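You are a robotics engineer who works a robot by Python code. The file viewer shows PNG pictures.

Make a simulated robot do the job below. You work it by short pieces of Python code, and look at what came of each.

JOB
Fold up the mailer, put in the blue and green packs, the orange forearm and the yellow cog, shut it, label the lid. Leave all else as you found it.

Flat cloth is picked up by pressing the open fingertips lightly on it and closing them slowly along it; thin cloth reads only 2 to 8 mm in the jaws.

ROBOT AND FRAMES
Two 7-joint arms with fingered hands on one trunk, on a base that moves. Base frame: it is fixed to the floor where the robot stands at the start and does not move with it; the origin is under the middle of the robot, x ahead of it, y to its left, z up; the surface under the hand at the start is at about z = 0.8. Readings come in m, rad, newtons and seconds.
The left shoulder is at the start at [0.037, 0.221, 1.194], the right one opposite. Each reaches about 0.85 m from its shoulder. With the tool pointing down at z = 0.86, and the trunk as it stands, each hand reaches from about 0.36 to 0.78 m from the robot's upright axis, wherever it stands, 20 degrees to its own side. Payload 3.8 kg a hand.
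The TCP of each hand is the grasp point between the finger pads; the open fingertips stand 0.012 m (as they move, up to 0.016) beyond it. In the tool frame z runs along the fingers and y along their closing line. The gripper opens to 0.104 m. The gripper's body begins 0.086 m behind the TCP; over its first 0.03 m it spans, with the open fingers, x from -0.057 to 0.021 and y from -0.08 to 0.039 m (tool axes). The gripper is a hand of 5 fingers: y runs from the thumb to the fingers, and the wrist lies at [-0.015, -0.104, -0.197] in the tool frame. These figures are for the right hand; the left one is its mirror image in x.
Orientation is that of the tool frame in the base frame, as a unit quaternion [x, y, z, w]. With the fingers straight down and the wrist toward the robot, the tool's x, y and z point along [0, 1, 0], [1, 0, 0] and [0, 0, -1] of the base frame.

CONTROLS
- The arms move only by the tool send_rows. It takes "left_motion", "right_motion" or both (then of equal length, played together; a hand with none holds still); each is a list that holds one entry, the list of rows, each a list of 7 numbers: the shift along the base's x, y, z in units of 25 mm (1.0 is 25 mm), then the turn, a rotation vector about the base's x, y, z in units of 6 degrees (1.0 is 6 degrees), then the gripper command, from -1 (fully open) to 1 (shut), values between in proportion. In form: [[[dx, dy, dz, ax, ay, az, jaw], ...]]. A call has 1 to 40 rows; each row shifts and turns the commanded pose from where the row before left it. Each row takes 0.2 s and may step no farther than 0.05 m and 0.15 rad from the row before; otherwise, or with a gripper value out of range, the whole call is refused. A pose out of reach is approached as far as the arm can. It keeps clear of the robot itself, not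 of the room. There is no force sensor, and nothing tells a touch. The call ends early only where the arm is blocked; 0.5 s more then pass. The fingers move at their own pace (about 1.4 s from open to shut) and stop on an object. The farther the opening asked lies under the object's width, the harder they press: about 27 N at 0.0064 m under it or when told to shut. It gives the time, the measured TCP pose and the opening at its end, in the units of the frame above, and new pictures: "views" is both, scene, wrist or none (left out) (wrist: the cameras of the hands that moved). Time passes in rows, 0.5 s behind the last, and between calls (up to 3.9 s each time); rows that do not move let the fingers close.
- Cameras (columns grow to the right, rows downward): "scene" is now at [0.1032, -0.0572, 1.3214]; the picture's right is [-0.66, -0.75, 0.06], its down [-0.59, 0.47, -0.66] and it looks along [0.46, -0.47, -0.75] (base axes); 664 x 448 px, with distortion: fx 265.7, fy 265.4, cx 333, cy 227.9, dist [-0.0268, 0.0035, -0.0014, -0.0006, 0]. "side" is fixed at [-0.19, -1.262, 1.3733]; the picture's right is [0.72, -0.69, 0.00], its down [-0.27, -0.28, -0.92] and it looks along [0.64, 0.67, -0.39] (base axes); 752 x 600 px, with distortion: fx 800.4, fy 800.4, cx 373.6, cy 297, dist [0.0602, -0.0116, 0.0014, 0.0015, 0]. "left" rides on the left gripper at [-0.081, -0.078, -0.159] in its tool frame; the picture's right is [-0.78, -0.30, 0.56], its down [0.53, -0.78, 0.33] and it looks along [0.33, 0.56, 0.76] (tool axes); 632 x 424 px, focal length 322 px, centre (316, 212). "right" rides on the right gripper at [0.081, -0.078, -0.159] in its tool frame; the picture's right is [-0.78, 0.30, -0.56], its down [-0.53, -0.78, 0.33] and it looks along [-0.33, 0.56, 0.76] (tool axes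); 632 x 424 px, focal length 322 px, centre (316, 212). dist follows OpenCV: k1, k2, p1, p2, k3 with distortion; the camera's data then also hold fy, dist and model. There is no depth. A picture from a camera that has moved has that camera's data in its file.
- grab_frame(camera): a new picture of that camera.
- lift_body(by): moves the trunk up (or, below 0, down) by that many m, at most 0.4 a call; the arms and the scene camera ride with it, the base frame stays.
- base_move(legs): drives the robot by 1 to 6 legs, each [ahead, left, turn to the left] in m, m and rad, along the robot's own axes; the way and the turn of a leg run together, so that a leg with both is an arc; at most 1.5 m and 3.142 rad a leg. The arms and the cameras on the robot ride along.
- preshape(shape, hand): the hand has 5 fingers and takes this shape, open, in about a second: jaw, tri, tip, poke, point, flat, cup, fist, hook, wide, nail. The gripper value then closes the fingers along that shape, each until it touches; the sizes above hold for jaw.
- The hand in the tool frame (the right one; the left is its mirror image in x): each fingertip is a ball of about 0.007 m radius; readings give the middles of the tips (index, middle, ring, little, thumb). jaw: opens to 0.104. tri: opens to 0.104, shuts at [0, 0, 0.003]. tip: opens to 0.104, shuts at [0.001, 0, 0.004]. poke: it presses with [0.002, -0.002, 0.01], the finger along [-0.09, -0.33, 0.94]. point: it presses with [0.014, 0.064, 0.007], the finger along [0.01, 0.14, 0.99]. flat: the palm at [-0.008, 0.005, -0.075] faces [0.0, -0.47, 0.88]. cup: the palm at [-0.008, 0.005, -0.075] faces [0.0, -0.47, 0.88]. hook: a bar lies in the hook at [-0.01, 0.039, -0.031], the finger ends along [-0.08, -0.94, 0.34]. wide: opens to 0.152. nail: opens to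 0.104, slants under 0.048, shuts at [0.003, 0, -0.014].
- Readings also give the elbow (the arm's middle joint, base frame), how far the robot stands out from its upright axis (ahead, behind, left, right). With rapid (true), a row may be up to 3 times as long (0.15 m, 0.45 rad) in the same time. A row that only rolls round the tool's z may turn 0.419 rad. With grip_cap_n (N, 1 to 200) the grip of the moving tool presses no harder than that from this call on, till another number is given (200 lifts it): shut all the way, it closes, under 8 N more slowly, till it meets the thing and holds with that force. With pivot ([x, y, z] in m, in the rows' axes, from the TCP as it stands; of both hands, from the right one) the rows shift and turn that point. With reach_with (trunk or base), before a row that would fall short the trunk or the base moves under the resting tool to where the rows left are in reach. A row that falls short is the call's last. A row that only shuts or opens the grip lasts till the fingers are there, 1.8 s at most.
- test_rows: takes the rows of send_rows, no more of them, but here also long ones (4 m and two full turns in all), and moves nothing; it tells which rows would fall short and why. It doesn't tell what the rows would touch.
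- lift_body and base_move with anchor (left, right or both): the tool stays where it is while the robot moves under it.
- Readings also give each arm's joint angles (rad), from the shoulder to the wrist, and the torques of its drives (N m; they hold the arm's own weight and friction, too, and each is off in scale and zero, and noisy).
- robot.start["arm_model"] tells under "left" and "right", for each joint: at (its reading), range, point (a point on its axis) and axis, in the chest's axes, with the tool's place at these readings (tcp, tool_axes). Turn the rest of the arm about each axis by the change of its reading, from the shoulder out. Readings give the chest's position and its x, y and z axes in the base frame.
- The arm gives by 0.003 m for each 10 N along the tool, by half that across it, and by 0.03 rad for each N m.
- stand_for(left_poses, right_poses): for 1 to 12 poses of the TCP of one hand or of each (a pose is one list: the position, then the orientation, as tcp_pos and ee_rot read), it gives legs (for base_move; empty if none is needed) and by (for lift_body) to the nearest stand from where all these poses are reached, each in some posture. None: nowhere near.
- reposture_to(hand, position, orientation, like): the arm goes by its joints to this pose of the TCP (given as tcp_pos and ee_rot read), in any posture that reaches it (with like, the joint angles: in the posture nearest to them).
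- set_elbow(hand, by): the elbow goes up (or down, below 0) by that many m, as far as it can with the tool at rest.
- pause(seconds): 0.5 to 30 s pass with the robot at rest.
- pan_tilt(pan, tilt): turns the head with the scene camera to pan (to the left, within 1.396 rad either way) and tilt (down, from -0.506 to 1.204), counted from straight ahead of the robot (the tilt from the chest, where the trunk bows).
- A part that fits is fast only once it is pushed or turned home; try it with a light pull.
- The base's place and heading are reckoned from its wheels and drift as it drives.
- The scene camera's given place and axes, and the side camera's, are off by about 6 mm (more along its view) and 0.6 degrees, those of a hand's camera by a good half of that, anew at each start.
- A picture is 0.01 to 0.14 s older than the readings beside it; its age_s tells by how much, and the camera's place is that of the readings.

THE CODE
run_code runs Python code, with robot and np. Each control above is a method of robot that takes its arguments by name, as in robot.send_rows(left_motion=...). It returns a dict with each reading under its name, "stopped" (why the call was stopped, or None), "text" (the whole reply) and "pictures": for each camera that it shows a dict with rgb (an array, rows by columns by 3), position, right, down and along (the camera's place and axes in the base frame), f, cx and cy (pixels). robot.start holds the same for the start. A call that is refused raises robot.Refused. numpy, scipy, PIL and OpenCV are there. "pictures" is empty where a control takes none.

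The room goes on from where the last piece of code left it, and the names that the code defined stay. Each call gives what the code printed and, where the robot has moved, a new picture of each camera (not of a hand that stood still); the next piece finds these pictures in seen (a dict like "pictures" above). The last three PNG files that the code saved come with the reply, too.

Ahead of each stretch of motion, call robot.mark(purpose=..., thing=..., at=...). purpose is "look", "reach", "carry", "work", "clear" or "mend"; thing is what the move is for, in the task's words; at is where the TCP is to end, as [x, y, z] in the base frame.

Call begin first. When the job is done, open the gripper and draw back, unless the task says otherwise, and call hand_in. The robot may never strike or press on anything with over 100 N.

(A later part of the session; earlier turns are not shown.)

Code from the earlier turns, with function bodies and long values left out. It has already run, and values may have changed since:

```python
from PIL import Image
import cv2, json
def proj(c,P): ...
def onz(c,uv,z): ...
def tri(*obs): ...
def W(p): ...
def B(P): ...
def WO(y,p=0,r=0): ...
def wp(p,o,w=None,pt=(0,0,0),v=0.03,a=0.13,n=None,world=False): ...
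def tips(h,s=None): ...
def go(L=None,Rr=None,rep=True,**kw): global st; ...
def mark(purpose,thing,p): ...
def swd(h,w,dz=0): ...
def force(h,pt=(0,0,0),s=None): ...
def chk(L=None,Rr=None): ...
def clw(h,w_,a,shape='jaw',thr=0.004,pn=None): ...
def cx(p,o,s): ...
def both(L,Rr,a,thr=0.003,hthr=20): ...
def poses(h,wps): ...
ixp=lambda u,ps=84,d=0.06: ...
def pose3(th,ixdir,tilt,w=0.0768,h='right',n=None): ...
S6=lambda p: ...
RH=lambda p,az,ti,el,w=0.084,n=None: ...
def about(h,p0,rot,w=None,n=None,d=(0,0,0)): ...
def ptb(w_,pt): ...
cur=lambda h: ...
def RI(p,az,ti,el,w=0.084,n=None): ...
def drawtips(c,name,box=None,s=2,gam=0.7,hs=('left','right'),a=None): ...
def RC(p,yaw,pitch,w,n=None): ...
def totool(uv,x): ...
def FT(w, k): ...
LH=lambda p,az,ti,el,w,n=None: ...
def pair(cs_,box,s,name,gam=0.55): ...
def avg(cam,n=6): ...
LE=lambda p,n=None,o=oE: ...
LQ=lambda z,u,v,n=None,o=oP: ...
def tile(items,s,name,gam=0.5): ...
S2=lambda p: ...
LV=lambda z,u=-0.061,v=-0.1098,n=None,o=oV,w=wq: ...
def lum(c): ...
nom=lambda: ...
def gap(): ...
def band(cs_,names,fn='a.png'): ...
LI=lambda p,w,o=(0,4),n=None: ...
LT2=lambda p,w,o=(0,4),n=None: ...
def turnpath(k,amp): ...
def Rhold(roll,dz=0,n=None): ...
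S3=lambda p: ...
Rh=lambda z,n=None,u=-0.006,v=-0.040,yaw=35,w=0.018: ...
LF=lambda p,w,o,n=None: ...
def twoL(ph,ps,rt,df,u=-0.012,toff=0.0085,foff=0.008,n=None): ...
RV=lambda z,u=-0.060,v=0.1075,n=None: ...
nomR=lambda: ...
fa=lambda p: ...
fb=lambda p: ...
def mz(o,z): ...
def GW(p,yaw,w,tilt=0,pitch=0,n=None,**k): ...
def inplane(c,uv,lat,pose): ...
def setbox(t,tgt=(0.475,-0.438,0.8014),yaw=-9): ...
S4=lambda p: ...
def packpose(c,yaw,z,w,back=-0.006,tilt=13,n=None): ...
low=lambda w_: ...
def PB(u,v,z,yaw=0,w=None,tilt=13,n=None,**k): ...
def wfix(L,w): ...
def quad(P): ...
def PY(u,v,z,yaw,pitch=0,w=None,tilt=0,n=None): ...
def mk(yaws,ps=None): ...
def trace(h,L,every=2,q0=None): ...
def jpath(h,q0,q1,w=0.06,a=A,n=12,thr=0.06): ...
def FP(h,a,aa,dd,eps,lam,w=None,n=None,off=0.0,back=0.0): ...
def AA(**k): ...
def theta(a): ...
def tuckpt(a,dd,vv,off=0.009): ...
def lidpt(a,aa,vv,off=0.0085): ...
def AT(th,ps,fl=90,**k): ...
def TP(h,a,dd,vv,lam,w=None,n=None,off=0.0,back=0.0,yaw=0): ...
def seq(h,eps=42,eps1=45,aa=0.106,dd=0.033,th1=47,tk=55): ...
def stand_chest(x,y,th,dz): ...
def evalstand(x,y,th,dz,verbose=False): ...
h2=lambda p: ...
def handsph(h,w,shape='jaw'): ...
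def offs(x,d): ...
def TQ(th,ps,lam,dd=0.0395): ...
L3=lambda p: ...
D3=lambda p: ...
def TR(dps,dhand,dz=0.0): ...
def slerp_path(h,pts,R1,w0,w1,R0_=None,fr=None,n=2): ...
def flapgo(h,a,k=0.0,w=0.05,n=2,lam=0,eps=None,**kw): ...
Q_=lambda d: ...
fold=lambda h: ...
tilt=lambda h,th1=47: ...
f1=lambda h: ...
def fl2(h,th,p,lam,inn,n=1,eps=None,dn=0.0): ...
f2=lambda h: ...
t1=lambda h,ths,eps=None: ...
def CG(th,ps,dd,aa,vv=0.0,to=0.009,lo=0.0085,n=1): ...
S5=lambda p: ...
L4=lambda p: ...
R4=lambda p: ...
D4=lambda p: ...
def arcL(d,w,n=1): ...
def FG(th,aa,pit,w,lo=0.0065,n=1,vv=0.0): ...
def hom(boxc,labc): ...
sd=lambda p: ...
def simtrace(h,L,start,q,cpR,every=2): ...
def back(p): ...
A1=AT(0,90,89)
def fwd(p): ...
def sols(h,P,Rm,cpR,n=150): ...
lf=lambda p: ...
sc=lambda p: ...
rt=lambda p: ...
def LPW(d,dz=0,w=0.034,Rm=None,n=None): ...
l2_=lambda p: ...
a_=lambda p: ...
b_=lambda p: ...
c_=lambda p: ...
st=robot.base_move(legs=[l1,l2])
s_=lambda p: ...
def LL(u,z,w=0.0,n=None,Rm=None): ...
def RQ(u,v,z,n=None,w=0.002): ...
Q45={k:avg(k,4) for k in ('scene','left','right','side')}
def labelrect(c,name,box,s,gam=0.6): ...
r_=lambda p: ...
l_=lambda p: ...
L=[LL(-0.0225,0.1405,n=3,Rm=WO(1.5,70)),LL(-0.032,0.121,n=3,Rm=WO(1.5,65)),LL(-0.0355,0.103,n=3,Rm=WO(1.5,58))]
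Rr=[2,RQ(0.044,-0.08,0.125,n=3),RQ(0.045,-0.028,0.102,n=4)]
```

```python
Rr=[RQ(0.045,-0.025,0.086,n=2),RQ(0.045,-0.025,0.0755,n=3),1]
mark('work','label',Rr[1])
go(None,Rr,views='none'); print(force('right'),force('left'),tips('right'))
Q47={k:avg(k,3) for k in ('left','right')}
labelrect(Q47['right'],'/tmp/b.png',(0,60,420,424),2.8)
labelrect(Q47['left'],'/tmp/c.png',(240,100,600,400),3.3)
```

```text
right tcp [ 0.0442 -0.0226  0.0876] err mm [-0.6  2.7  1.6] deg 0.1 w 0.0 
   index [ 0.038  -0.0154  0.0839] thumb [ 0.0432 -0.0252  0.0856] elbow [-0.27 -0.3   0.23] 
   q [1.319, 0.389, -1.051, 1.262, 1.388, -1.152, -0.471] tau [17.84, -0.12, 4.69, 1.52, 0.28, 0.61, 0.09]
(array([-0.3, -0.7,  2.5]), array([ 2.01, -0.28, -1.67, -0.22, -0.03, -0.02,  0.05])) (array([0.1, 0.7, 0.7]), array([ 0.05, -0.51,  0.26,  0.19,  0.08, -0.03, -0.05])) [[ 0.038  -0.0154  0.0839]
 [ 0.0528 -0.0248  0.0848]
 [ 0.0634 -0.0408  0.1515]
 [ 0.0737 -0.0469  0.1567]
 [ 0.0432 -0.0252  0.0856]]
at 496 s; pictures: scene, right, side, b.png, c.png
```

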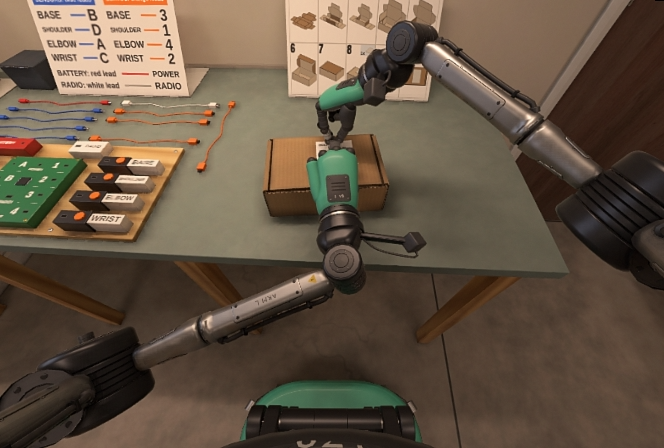

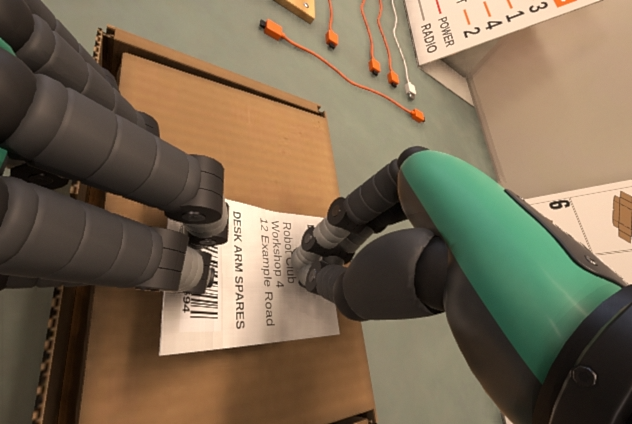

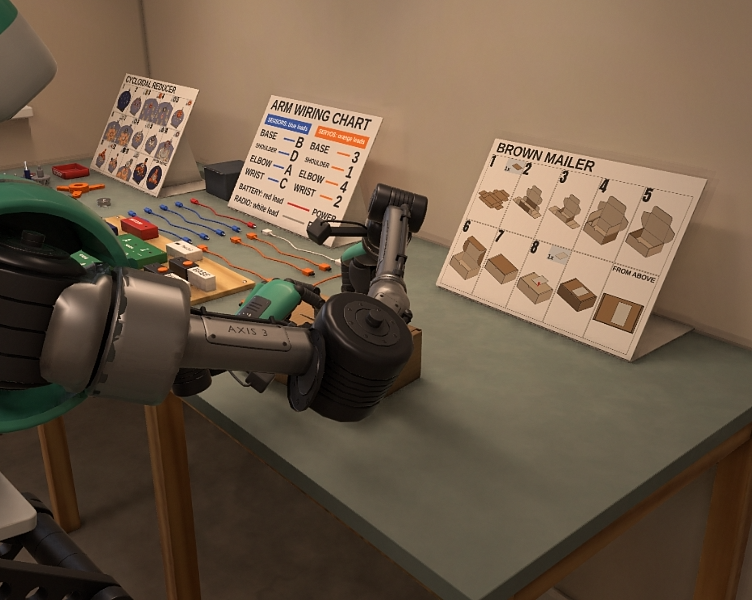

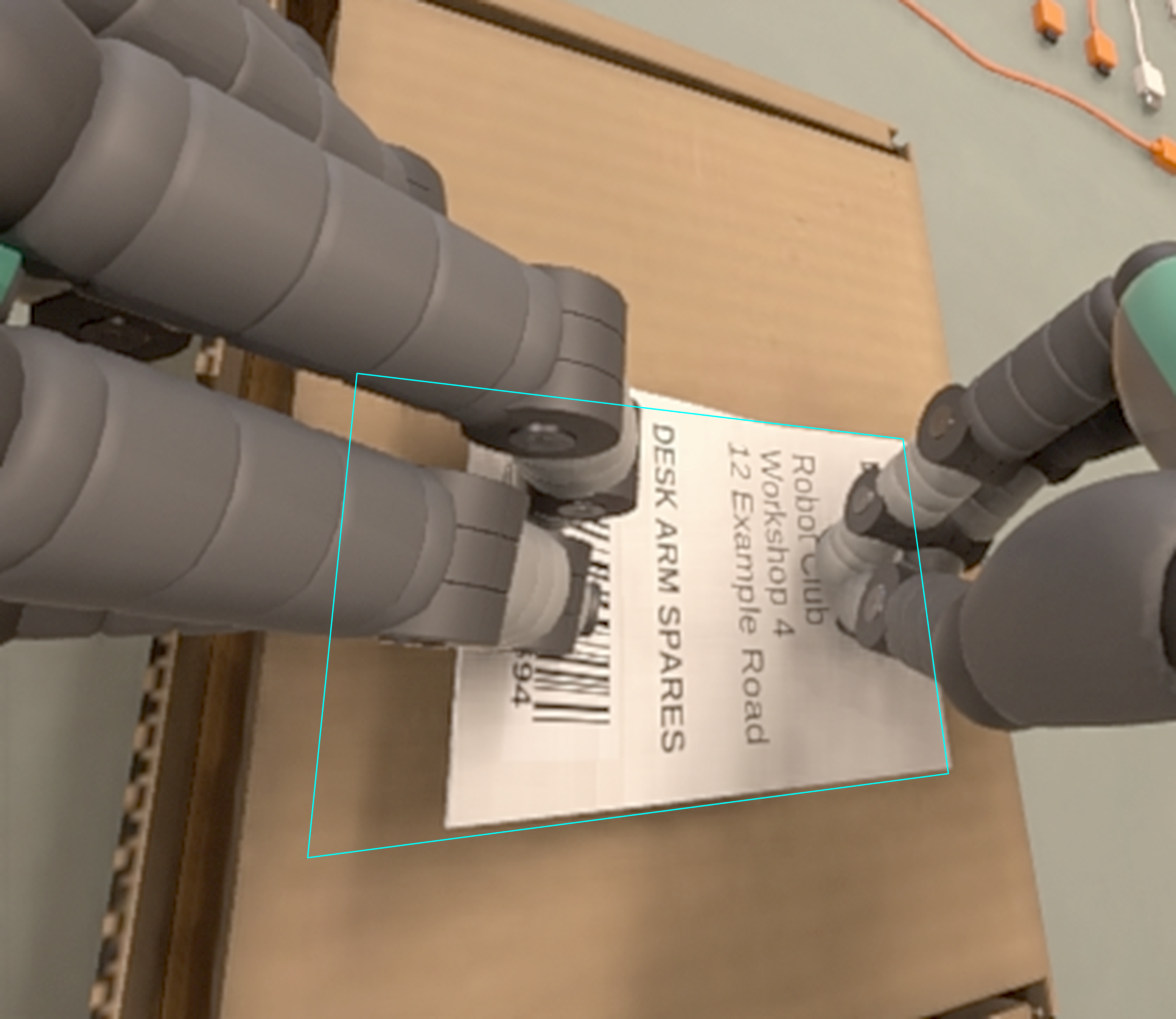

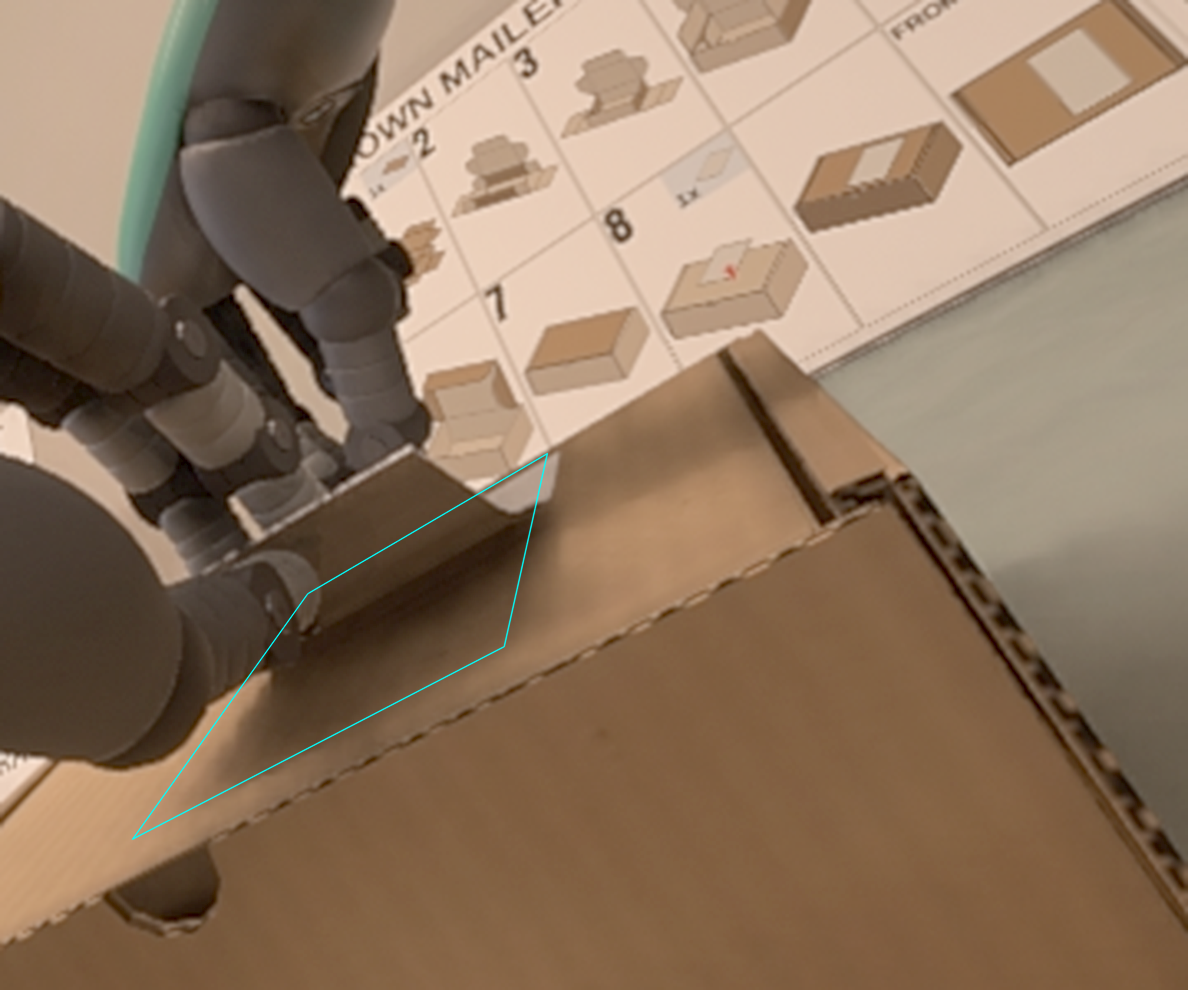

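```python
Rr=[RQ(0.045,-0.025,0.0725,n=1),1]
mark('work','label',Rr[0])
go(None,Rr,views='none'); print(force('right'))
fz=force('right')[0][2]
if fz>4.5:
    w1=LL(-0.0355,0.103,w=0.012,n=1,Rm=WO(1.5,58))
    mark('clear','label',w1)
    go([w1,1],views='none',grip_cap_n=20)
Q48={k:avg(k,2) for k in ('left','right')}
labelrect(Q48['right'],'/tmp/b.png',(0,60,420,424),2.8)
labelrect(Q48['left'],'/tmp/c.png',(240,100,600,400),3.3)
```

```text
right tcp [ 0.0436 -0.022   0.0879] err mm [-1.3  3.4  4.9] deg 0.3 w 0.0 
   index [ 0.038  -0.0152  0.0843] thumb [ 0.0426 -0.0245  0.0859] elbow [-0.27 -0.3   0.23] 
   q [1.318, 0.387, -1.049, 1.262, 1.388, -1.148, -0.475] tau [15.79, 1.08, 3.6, 0.57, -0.33, 0.34, -0.01]
(array([-1.5,  0.4,  6.3]), array([ 1.75, -0.27, -1.48,  0.08, -0.07, -0.03,  0.04]))
left tcp [-0.0351 -0.023   0.1031] err mm [ 0.4 -1.   0.1] deg 0.2 w 0.0126 
   index [-0.0261 -0.0326  0.1109] thumb [-0.0411 -0.0225  0.0903] elbow [-0.36  0.3   0.07] 
   q [0.574, 0.302, -1.141, 1.918, -1.089, -1.316, 1.358] tau [9.14, -2.38, 3.97, 6.79, -1.0, 0.29, 0.25]
at 498 s; pictures: scene, left, side, b.png, c.png
```

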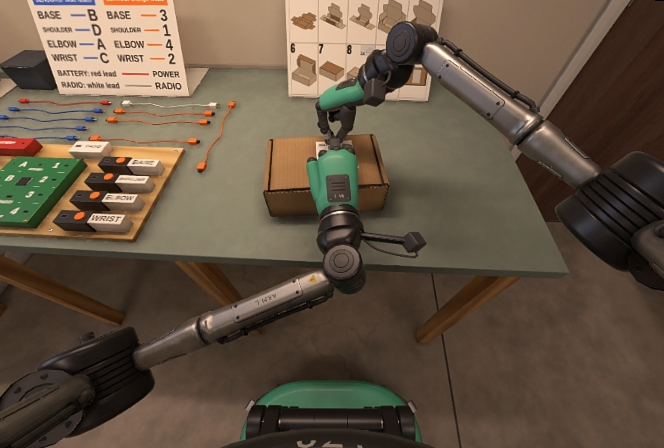

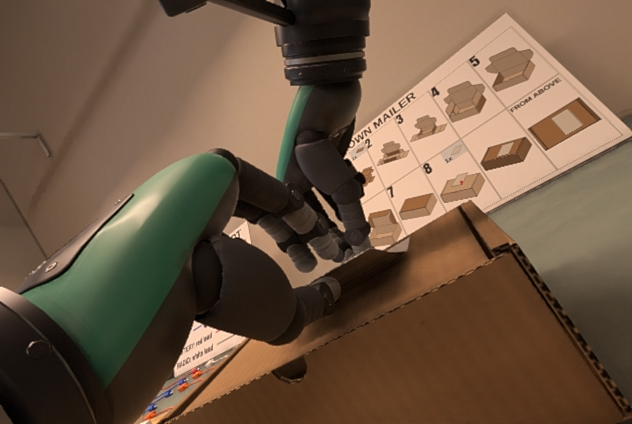

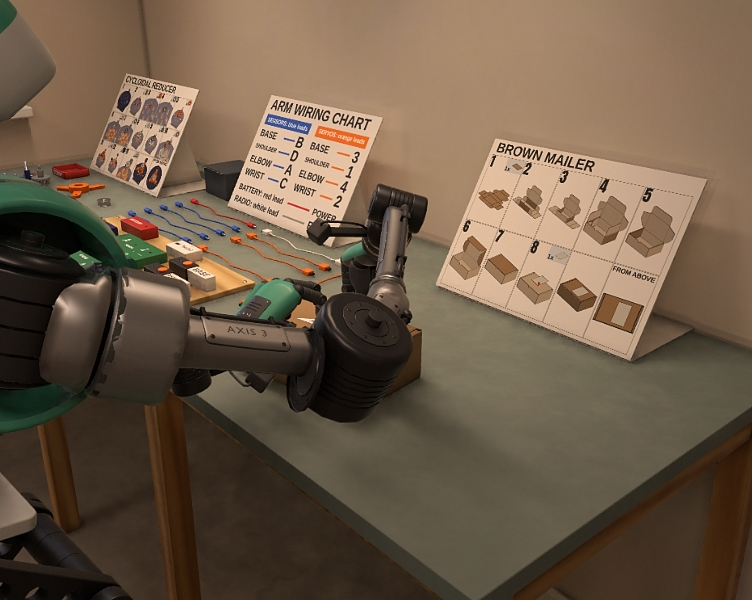

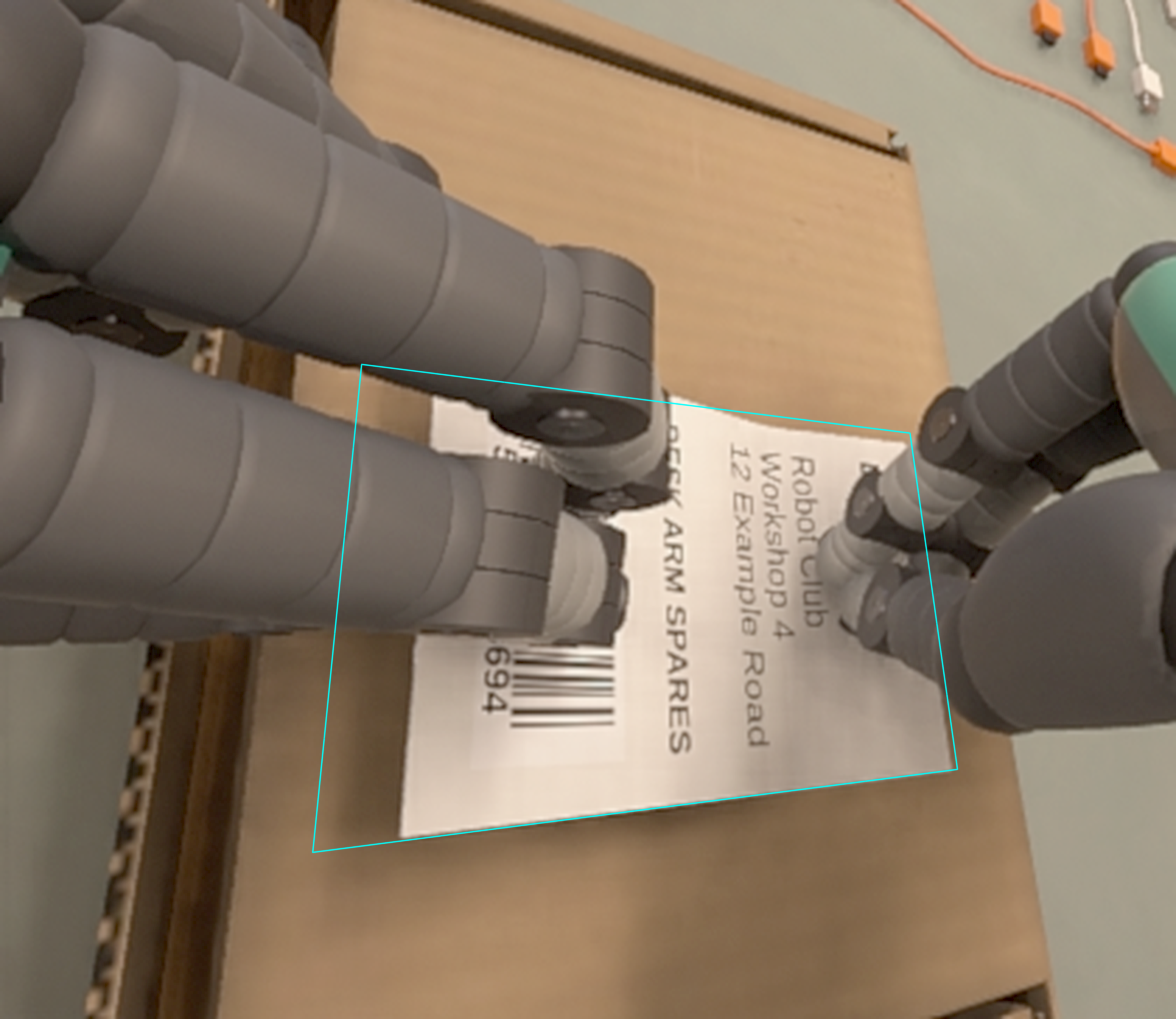

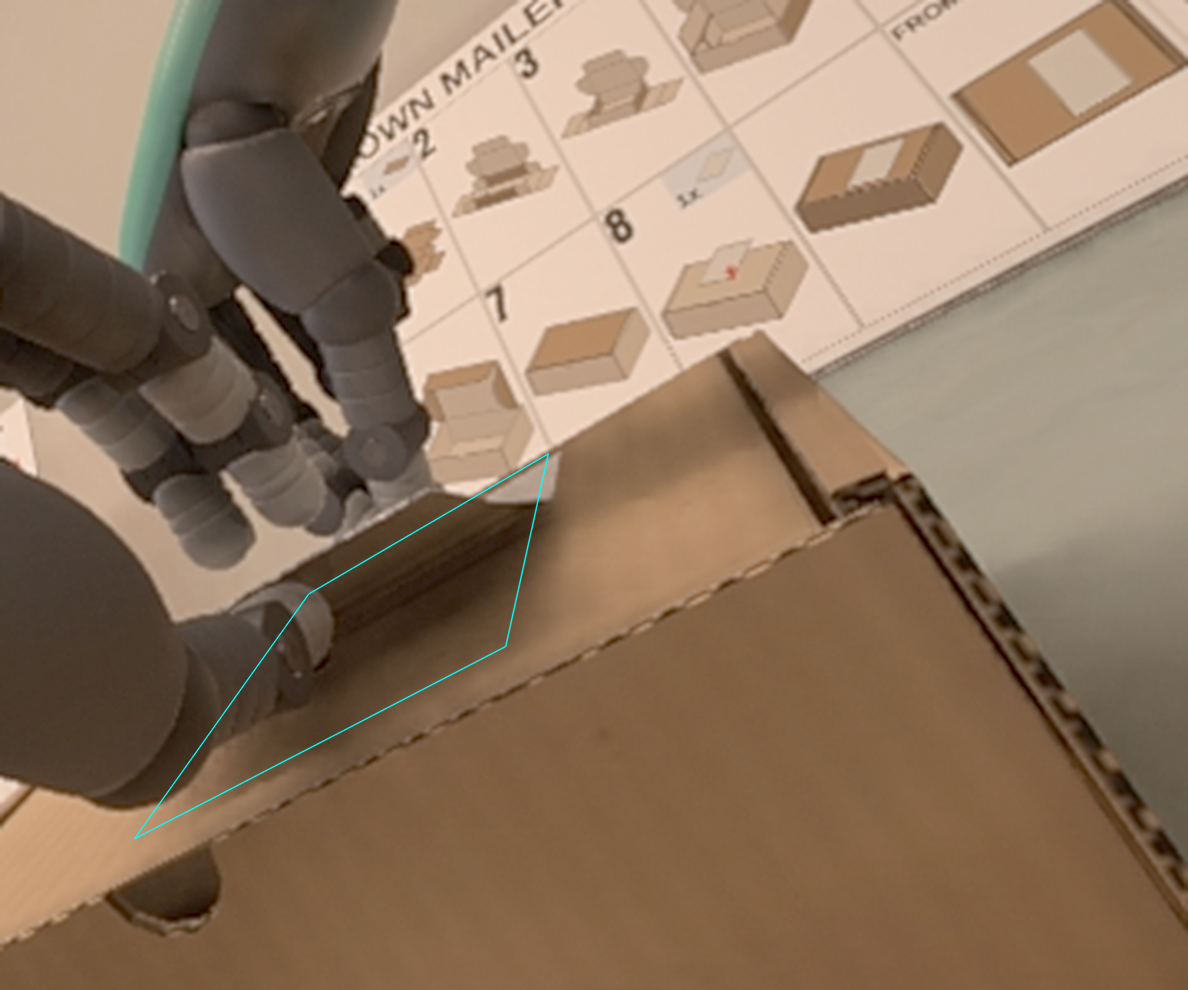

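```python
Rm58=WO(1.5,58)
L=[LL(-0.058,0.104,w=0.012,n=3,Rm=Rm58),wp((-0.082,-0.012,0.110),Rm58,0.014,n=2),wp((-0.082,0.05,0.128),WO(0,56),0.035,n=3),wp((-0.05,0.16,0.17),WO(0,53),0.07,n=4),wp((0.0,0.26,0.20),WO(0,50),0.104,n=4)]
Rr=[RQ(0.045,-0.025,0.071,n=2)]
both(L,Rr,A1,hthr=30); trace('left',L,4); print([swd('left',w) for w in L])
if chk(L,Rr):
    mark('clear','label',L[-1])
    go(L,Rr,views='none'); print(force('right'))
    Q49={k:avg(k,3) for k in ('scene','left','right')}
    labelrect(Q49['right'],'/tmp/b.png',(0,60,420,424),2.8)
    labelrect(Q49['scene'],'/tmp/a.png',(240,80,440,240),5)
```

```text
0  L {} R {'lid:index': 1, 'lid:index_tip': -5, 'lid:middle_tip': -6, 'lid:middle': 0, 'lid:thumb_tip': -5}
1  L {} R {'lid:index': 0, 'lid:index_tip': -6, 'lid:middle_tip': -7, 'lid:middle': -1, 'lid:thumb': 3, 'lid:thumb_tip': -6}
2  L {} R {'lid:index': 0, 'lid:index_tip': -6, 'lid:middle_tip': -7, 'lid:middle': -1, 'lid:thumb': 3, 'lid:thumb_tip': -6}
3  L {} R {'lid:index': 0, 'lid:index_tip': -6, 'lid:middle_tip': -7, 'lid:middle': -1, 'lid:thumb': 3, 'lid:thumb_tip': -6}
4  L {} R {'lid:index': 0, 'lid:index_tip': -6, 'lid:middle_tip': -7, 'lid:middle': -1, 'lid:thumb': 3, 'lid:thumb_tip': -6}
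5  L {} R {'lid:index': 0, 'lid:index_tip': -6, 'lid:middle_tip': -7, 'lid:middle': -1, 'lid:thumb': 3, 'lid:thumb_tip': -6}
6  L {} R {'lid:index': 0, 'lid:index_tip': -6, 'lid:middle_tip': -7, 'lid:middle': -1, 'lid:thumb': 3, 'lid:thumb_tip': -6}
7  L {} R {'lid:index': 0, 'lid:index_tip': -6, 'lid:middle_tip': -7, 'lid:middle': -1, 'lid:thumb': 3, 'lid:thumb_tip': -6}
8  L {} R {'lid:index': 0, 'lid:index_tip': -6, 'lid:middle_tip': -7, 'lid:middle': -1, 'lid:thumb': 3, 'lid:thumb_tip': -6}
9  L {} R {'lid:index': 0, 'lid:index_tip': -6, 'lid:middle_tip': -7, 'lid:middle': -1, 'lid:thumb': 3, 'lid:thumb_tip': -6}
10  L {} R {'lid:index': 0, 'lid:index_tip': -6, 'lid:middle_tip': -7, 'lid:middle': -1, 'lid:thumb': 3, 'lid:thumb_tip': -6}
11  L {} R {'lid:index': 0, 'lid:index_tip': -6, 'lid:middle_tip': -7, 'lid:middle': -1, 'lid:thumb': 3, 'lid:thumb_tip': -6}
12  L {} R {'lid:index': 0, 'lid:index_tip': -6, 'lid:middle_tip': -7, 'lid:middle': -1, 'lid:thumb': 3, 'lid:thumb_tip': -6}
13  L {} R {'lid:index': 0, 'lid:index_tip': -6, 'lid:middle_tip': -7, 'lid:middle': -1, 'lid:thumb': 3, 'lid:thumb_tip': -6}
14  L {} R {'lid:index': 0, 'lid:index_tip': -6, 'lid:middle_tip': -7, 'lid:middle': -1, 'lid:thumb': 3, 'lid:thumb_tip': -6}
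15  L {} R {'lid:index': 0, 'lid:index_tip': -6, 'lid:middle_tip': -7, 'lid:middle': -1, 'lid:thumb': 3, 'lid:thumb_tip': -6}
0 [ 0.56  0.31 -1.15  1.94 -1.1  -1.33  1.35] 0.0001 elbow [ 0.12 -0.18  0.87]
4 [ 0.5   0.35 -1.19  2.07 -1.15 -1.39  1.31] 0.0002 elbow [ 0.1  -0.17  0.87]
8 [ 0.46  0.68 -1.02  2.35 -0.92 -1.32  1.3 ] 0.0 elbow [ 0.09 -0.08  0.9 ]
12 [ 0.44  1.11 -0.71  2.47 -0.51 -1.18  1.43] 0.0 elbow [0.06 0.01 0.99]
end [ 0.42  1.42 -0.53  2.39 -0.27 -0.96  1.61] 0.0
[0.392, 0.369, 0.313, 0.261, 0.285]
16 rows: ok
left tcp [0.0014 0.2591 0.1986] err mm [ 1.4 -0.9 -1.4] deg 0.4 w 0.0935 
   index [0.0396 0.2502 0.241 ] thumb [-0.0328  0.2565  0.1533] elbow [-0.43  0.52  0.27] 
   q [0.433, 1.395, -0.543, 2.384, -0.286, -0.972, 1.6] tau [7.47, 8.45, 7.4, 2.17, -0.91, 0.05, 0.26]
right tcp [ 0.045  -0.0236  0.0869] err mm [0.1 1.8 5.4] deg 0.3 w 0.0 
   index [ 0.0381 -0.0177  0.0826] thumb [ 0.0438 -0.0251  0.0848] elbow [-0.27 -0.3   0.23] 
   q [1.316, 0.387, -1.049, 1.258, 1.389, -1.147, -0.478] tau [14.42, 0.79, 3.27, 0.69, -0.36, 0.29, -0.03]
(array([-1.7, -0.4,  8. ]), array([ 1.31, -0.26, -1.14,  0.32, -0.1 , -0.03,  0.02]))
at 505 s; pictures: scene, left, side, b.png, a.png
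```

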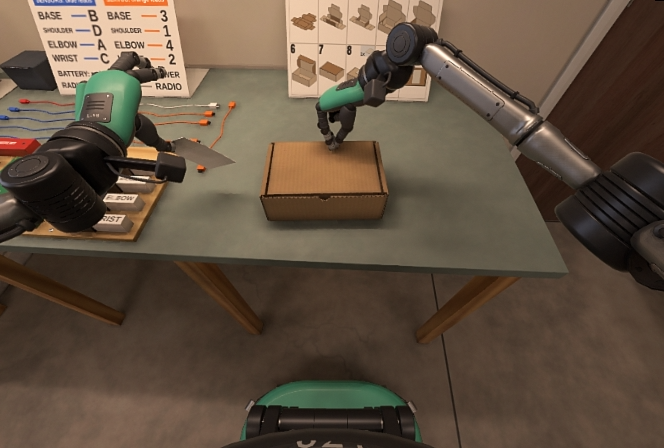

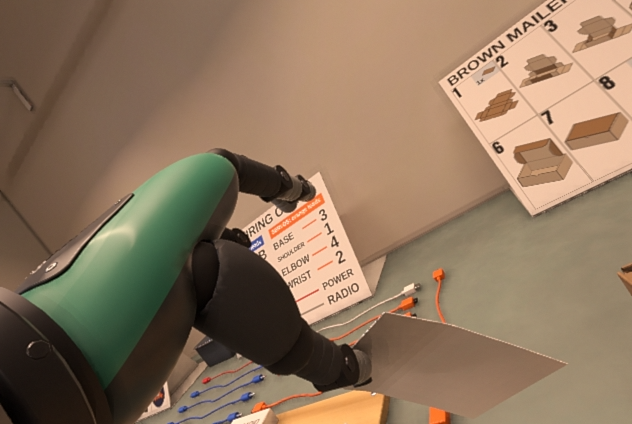

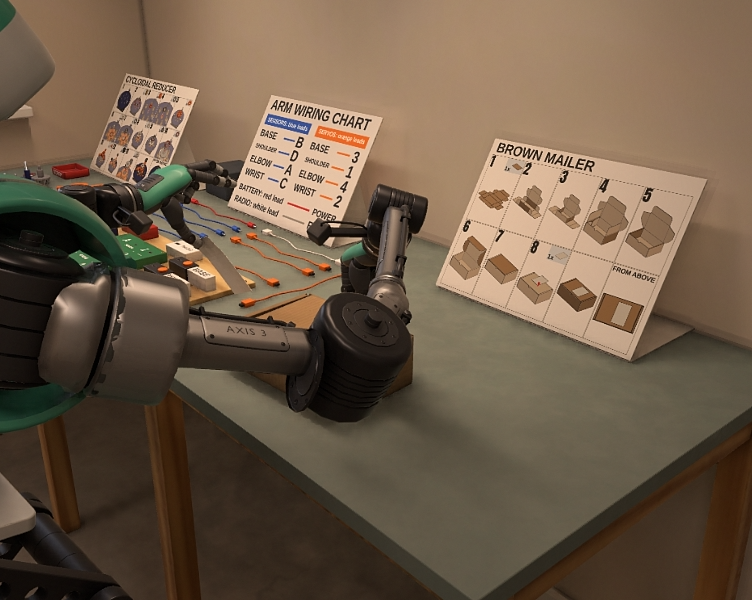

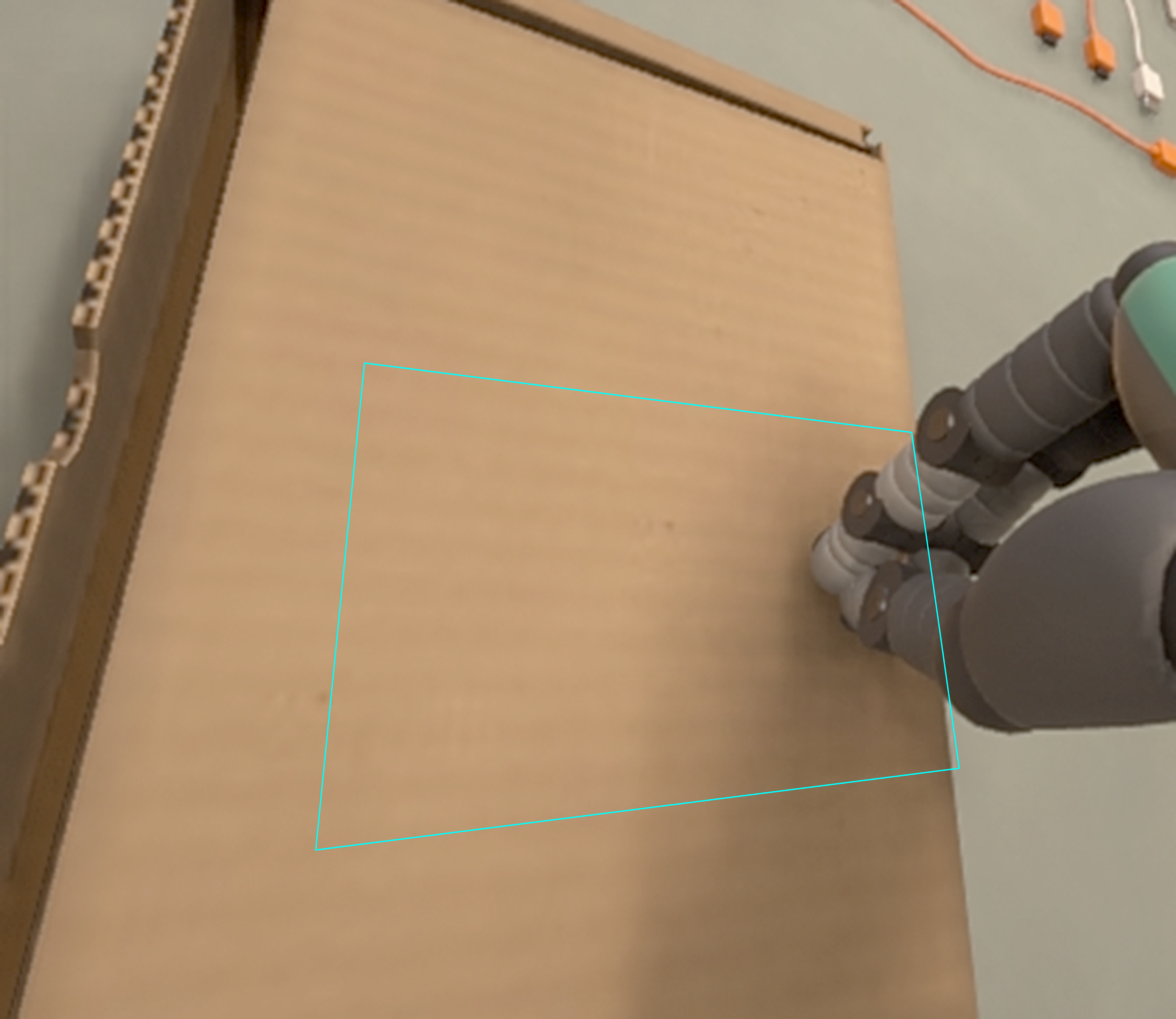

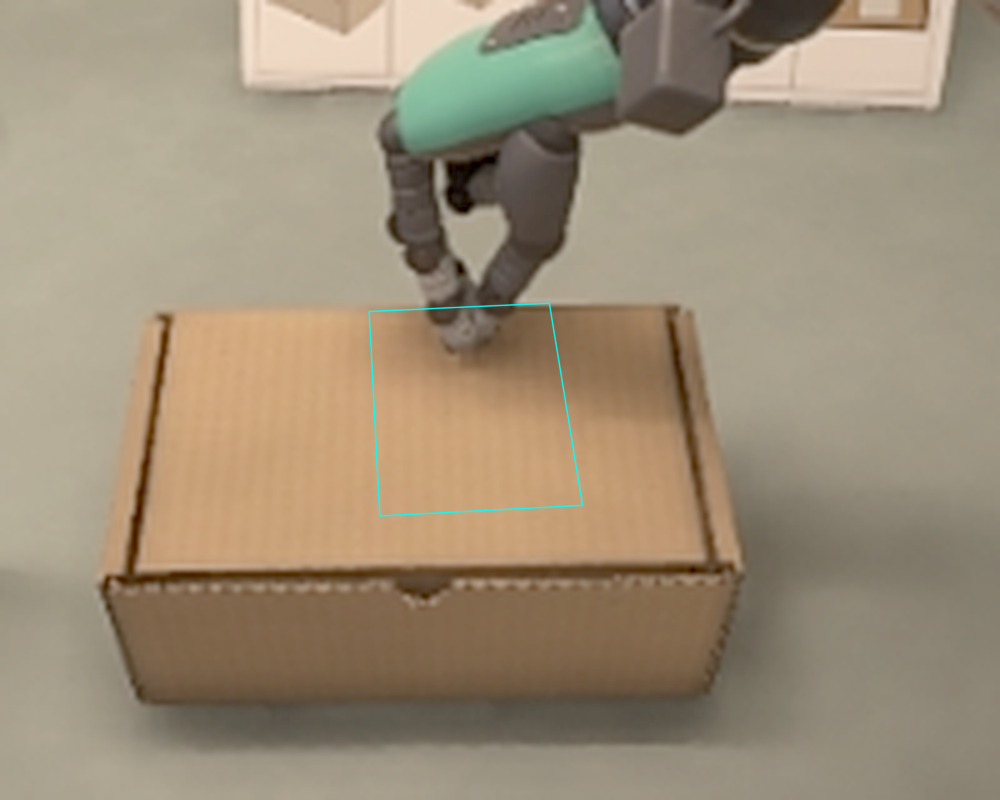

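```python
Q49={k:avg(k,8) for k in ('scene','left','right','side')}
tile([(Q49['left'],(290,290,450,424))],8,'/tmp/a.png',0.55)
tile([(Q49['scene'],(130,100,250,190))],10,'/tmp/b.png',0.55)
tile([(Q49['side'],(160,190,270,310))],9,'/tmp/c.png',0.55)
print(st['left_fingertips'],st['left_grip_width'])
st_=robot.grab_frame(camera='left'); print(st_['text'][:900])
```

```text
[[-0.009, 0.057, 0.0022], [0.0087, 0.0592, 0.0041], [0.0249, -0.0075, -0.0562], [0.0371, -0.0081, -0.0624], [-0.0026, -0.0567, 0.0027]] 0.0935
taken
at 515 s; pictures: a.png, b.png, c.png
```

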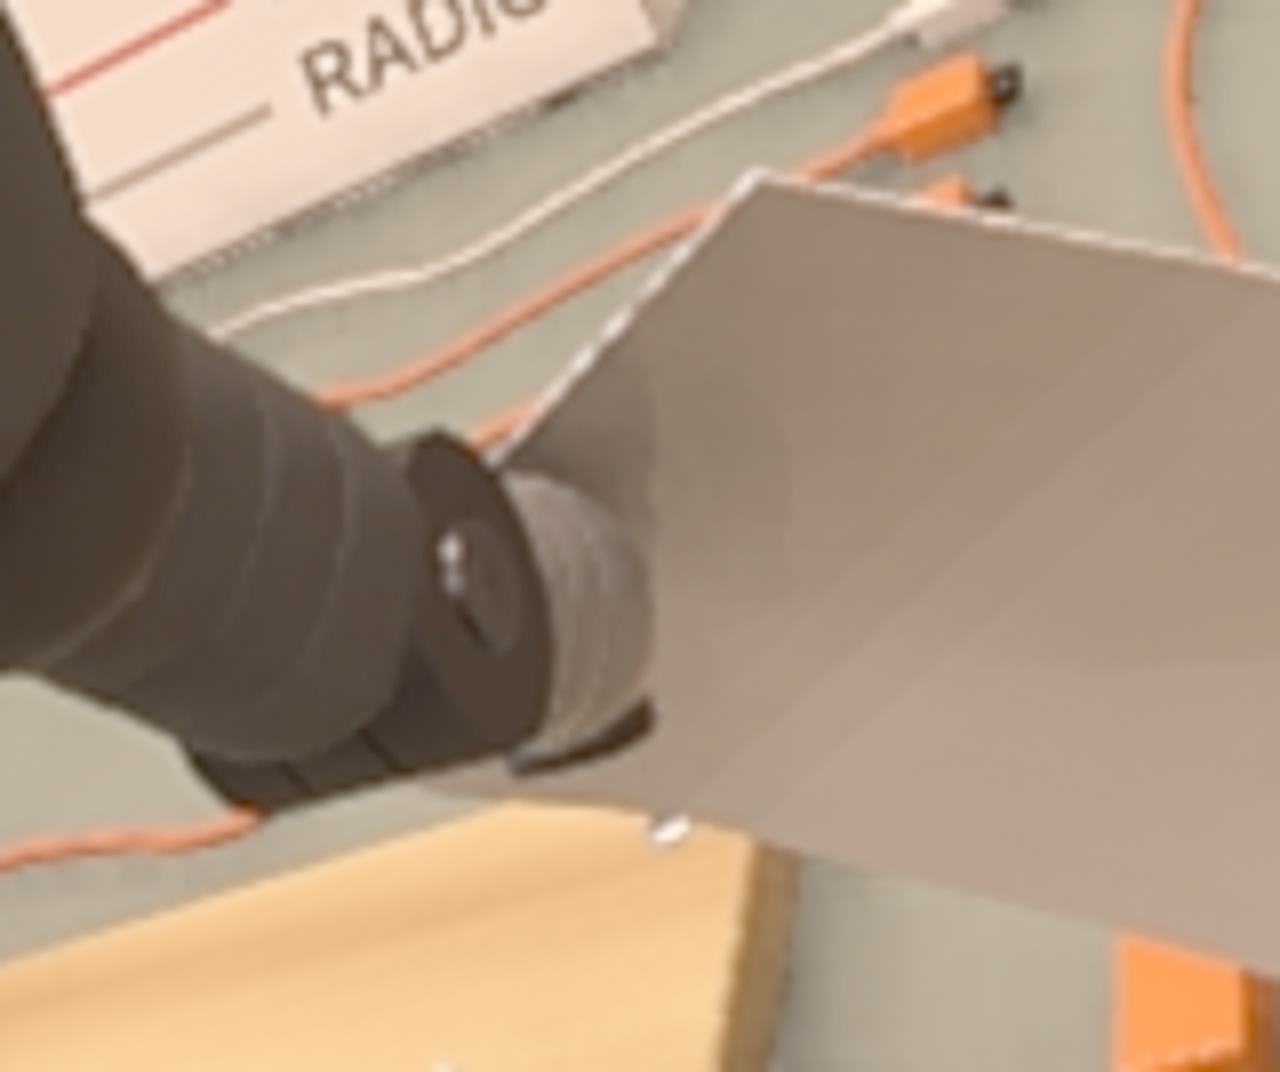

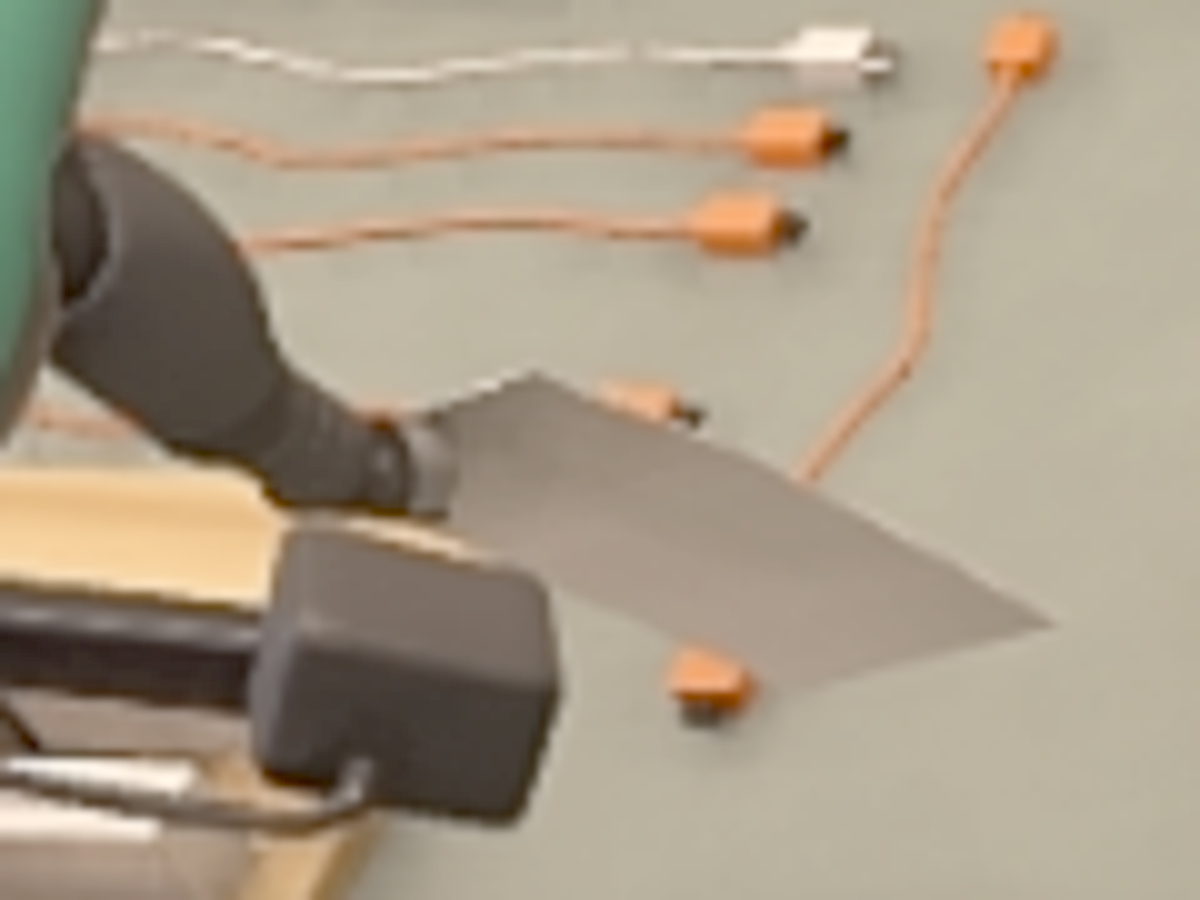

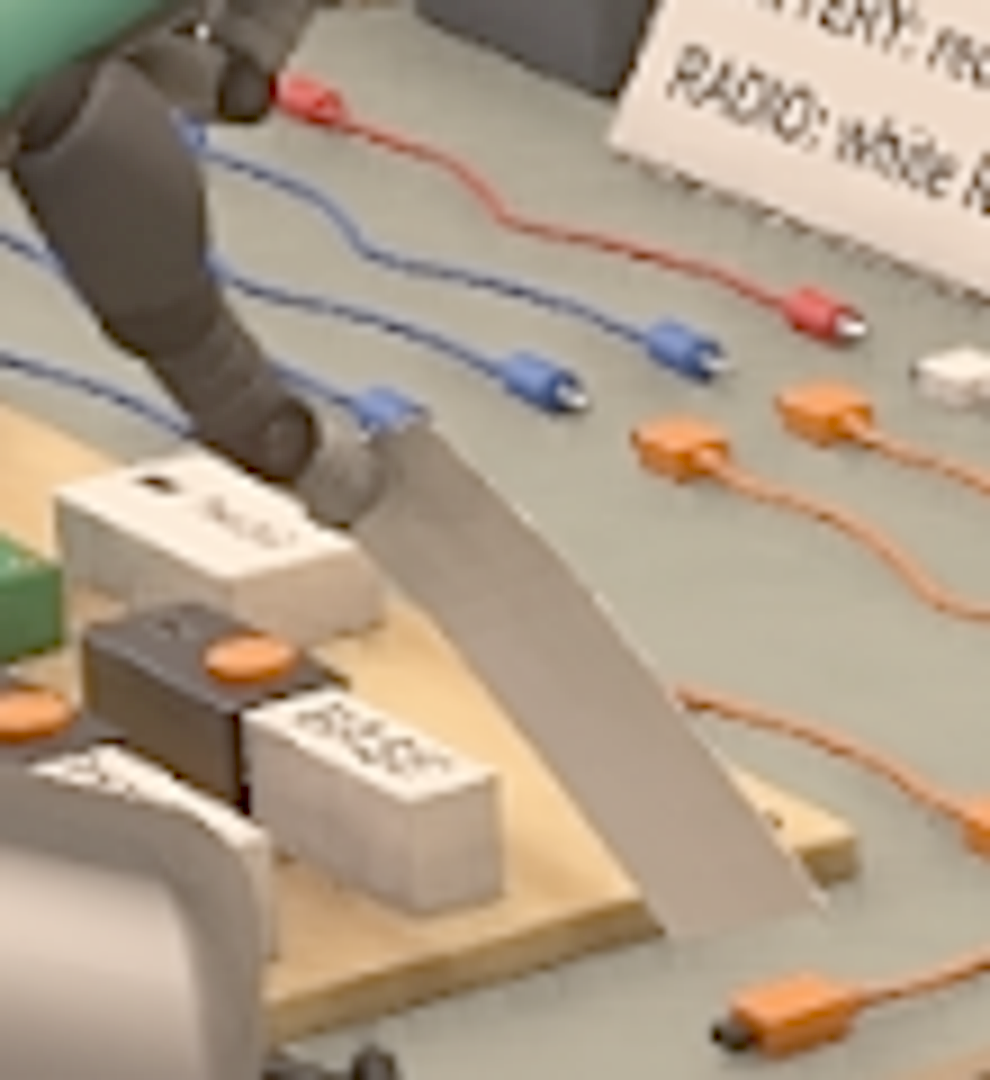

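```python
st=robot.pause(seconds=0.5) if False else st
Q50={k:avg(k,4) for k in ('scene','left','right','side')}
tile([(Q50['left'],(290,280,600,424))],4.5,'/tmp/a.png',0.55)
tile([(Q50['scene'],(240,120,410,240))],7,'/tmp/b.png',0.6)
tile([(Q48['left'],(260,220,420,330)),(Q47['left'],(260,220,420,330))],5,'/tmp/c.png',0.5)
print(np.abs(Q50['left']['rgb'].astype(int)-Q49['left']['rgb']).mean(), np.abs(Q50['left']['rgb'].astype(int)-seen['left']['rgb']).mean())
```

```text
1.7273156993869916 7.769629209457846
at 519 s; pictures: a.png, b.png, c.png
```

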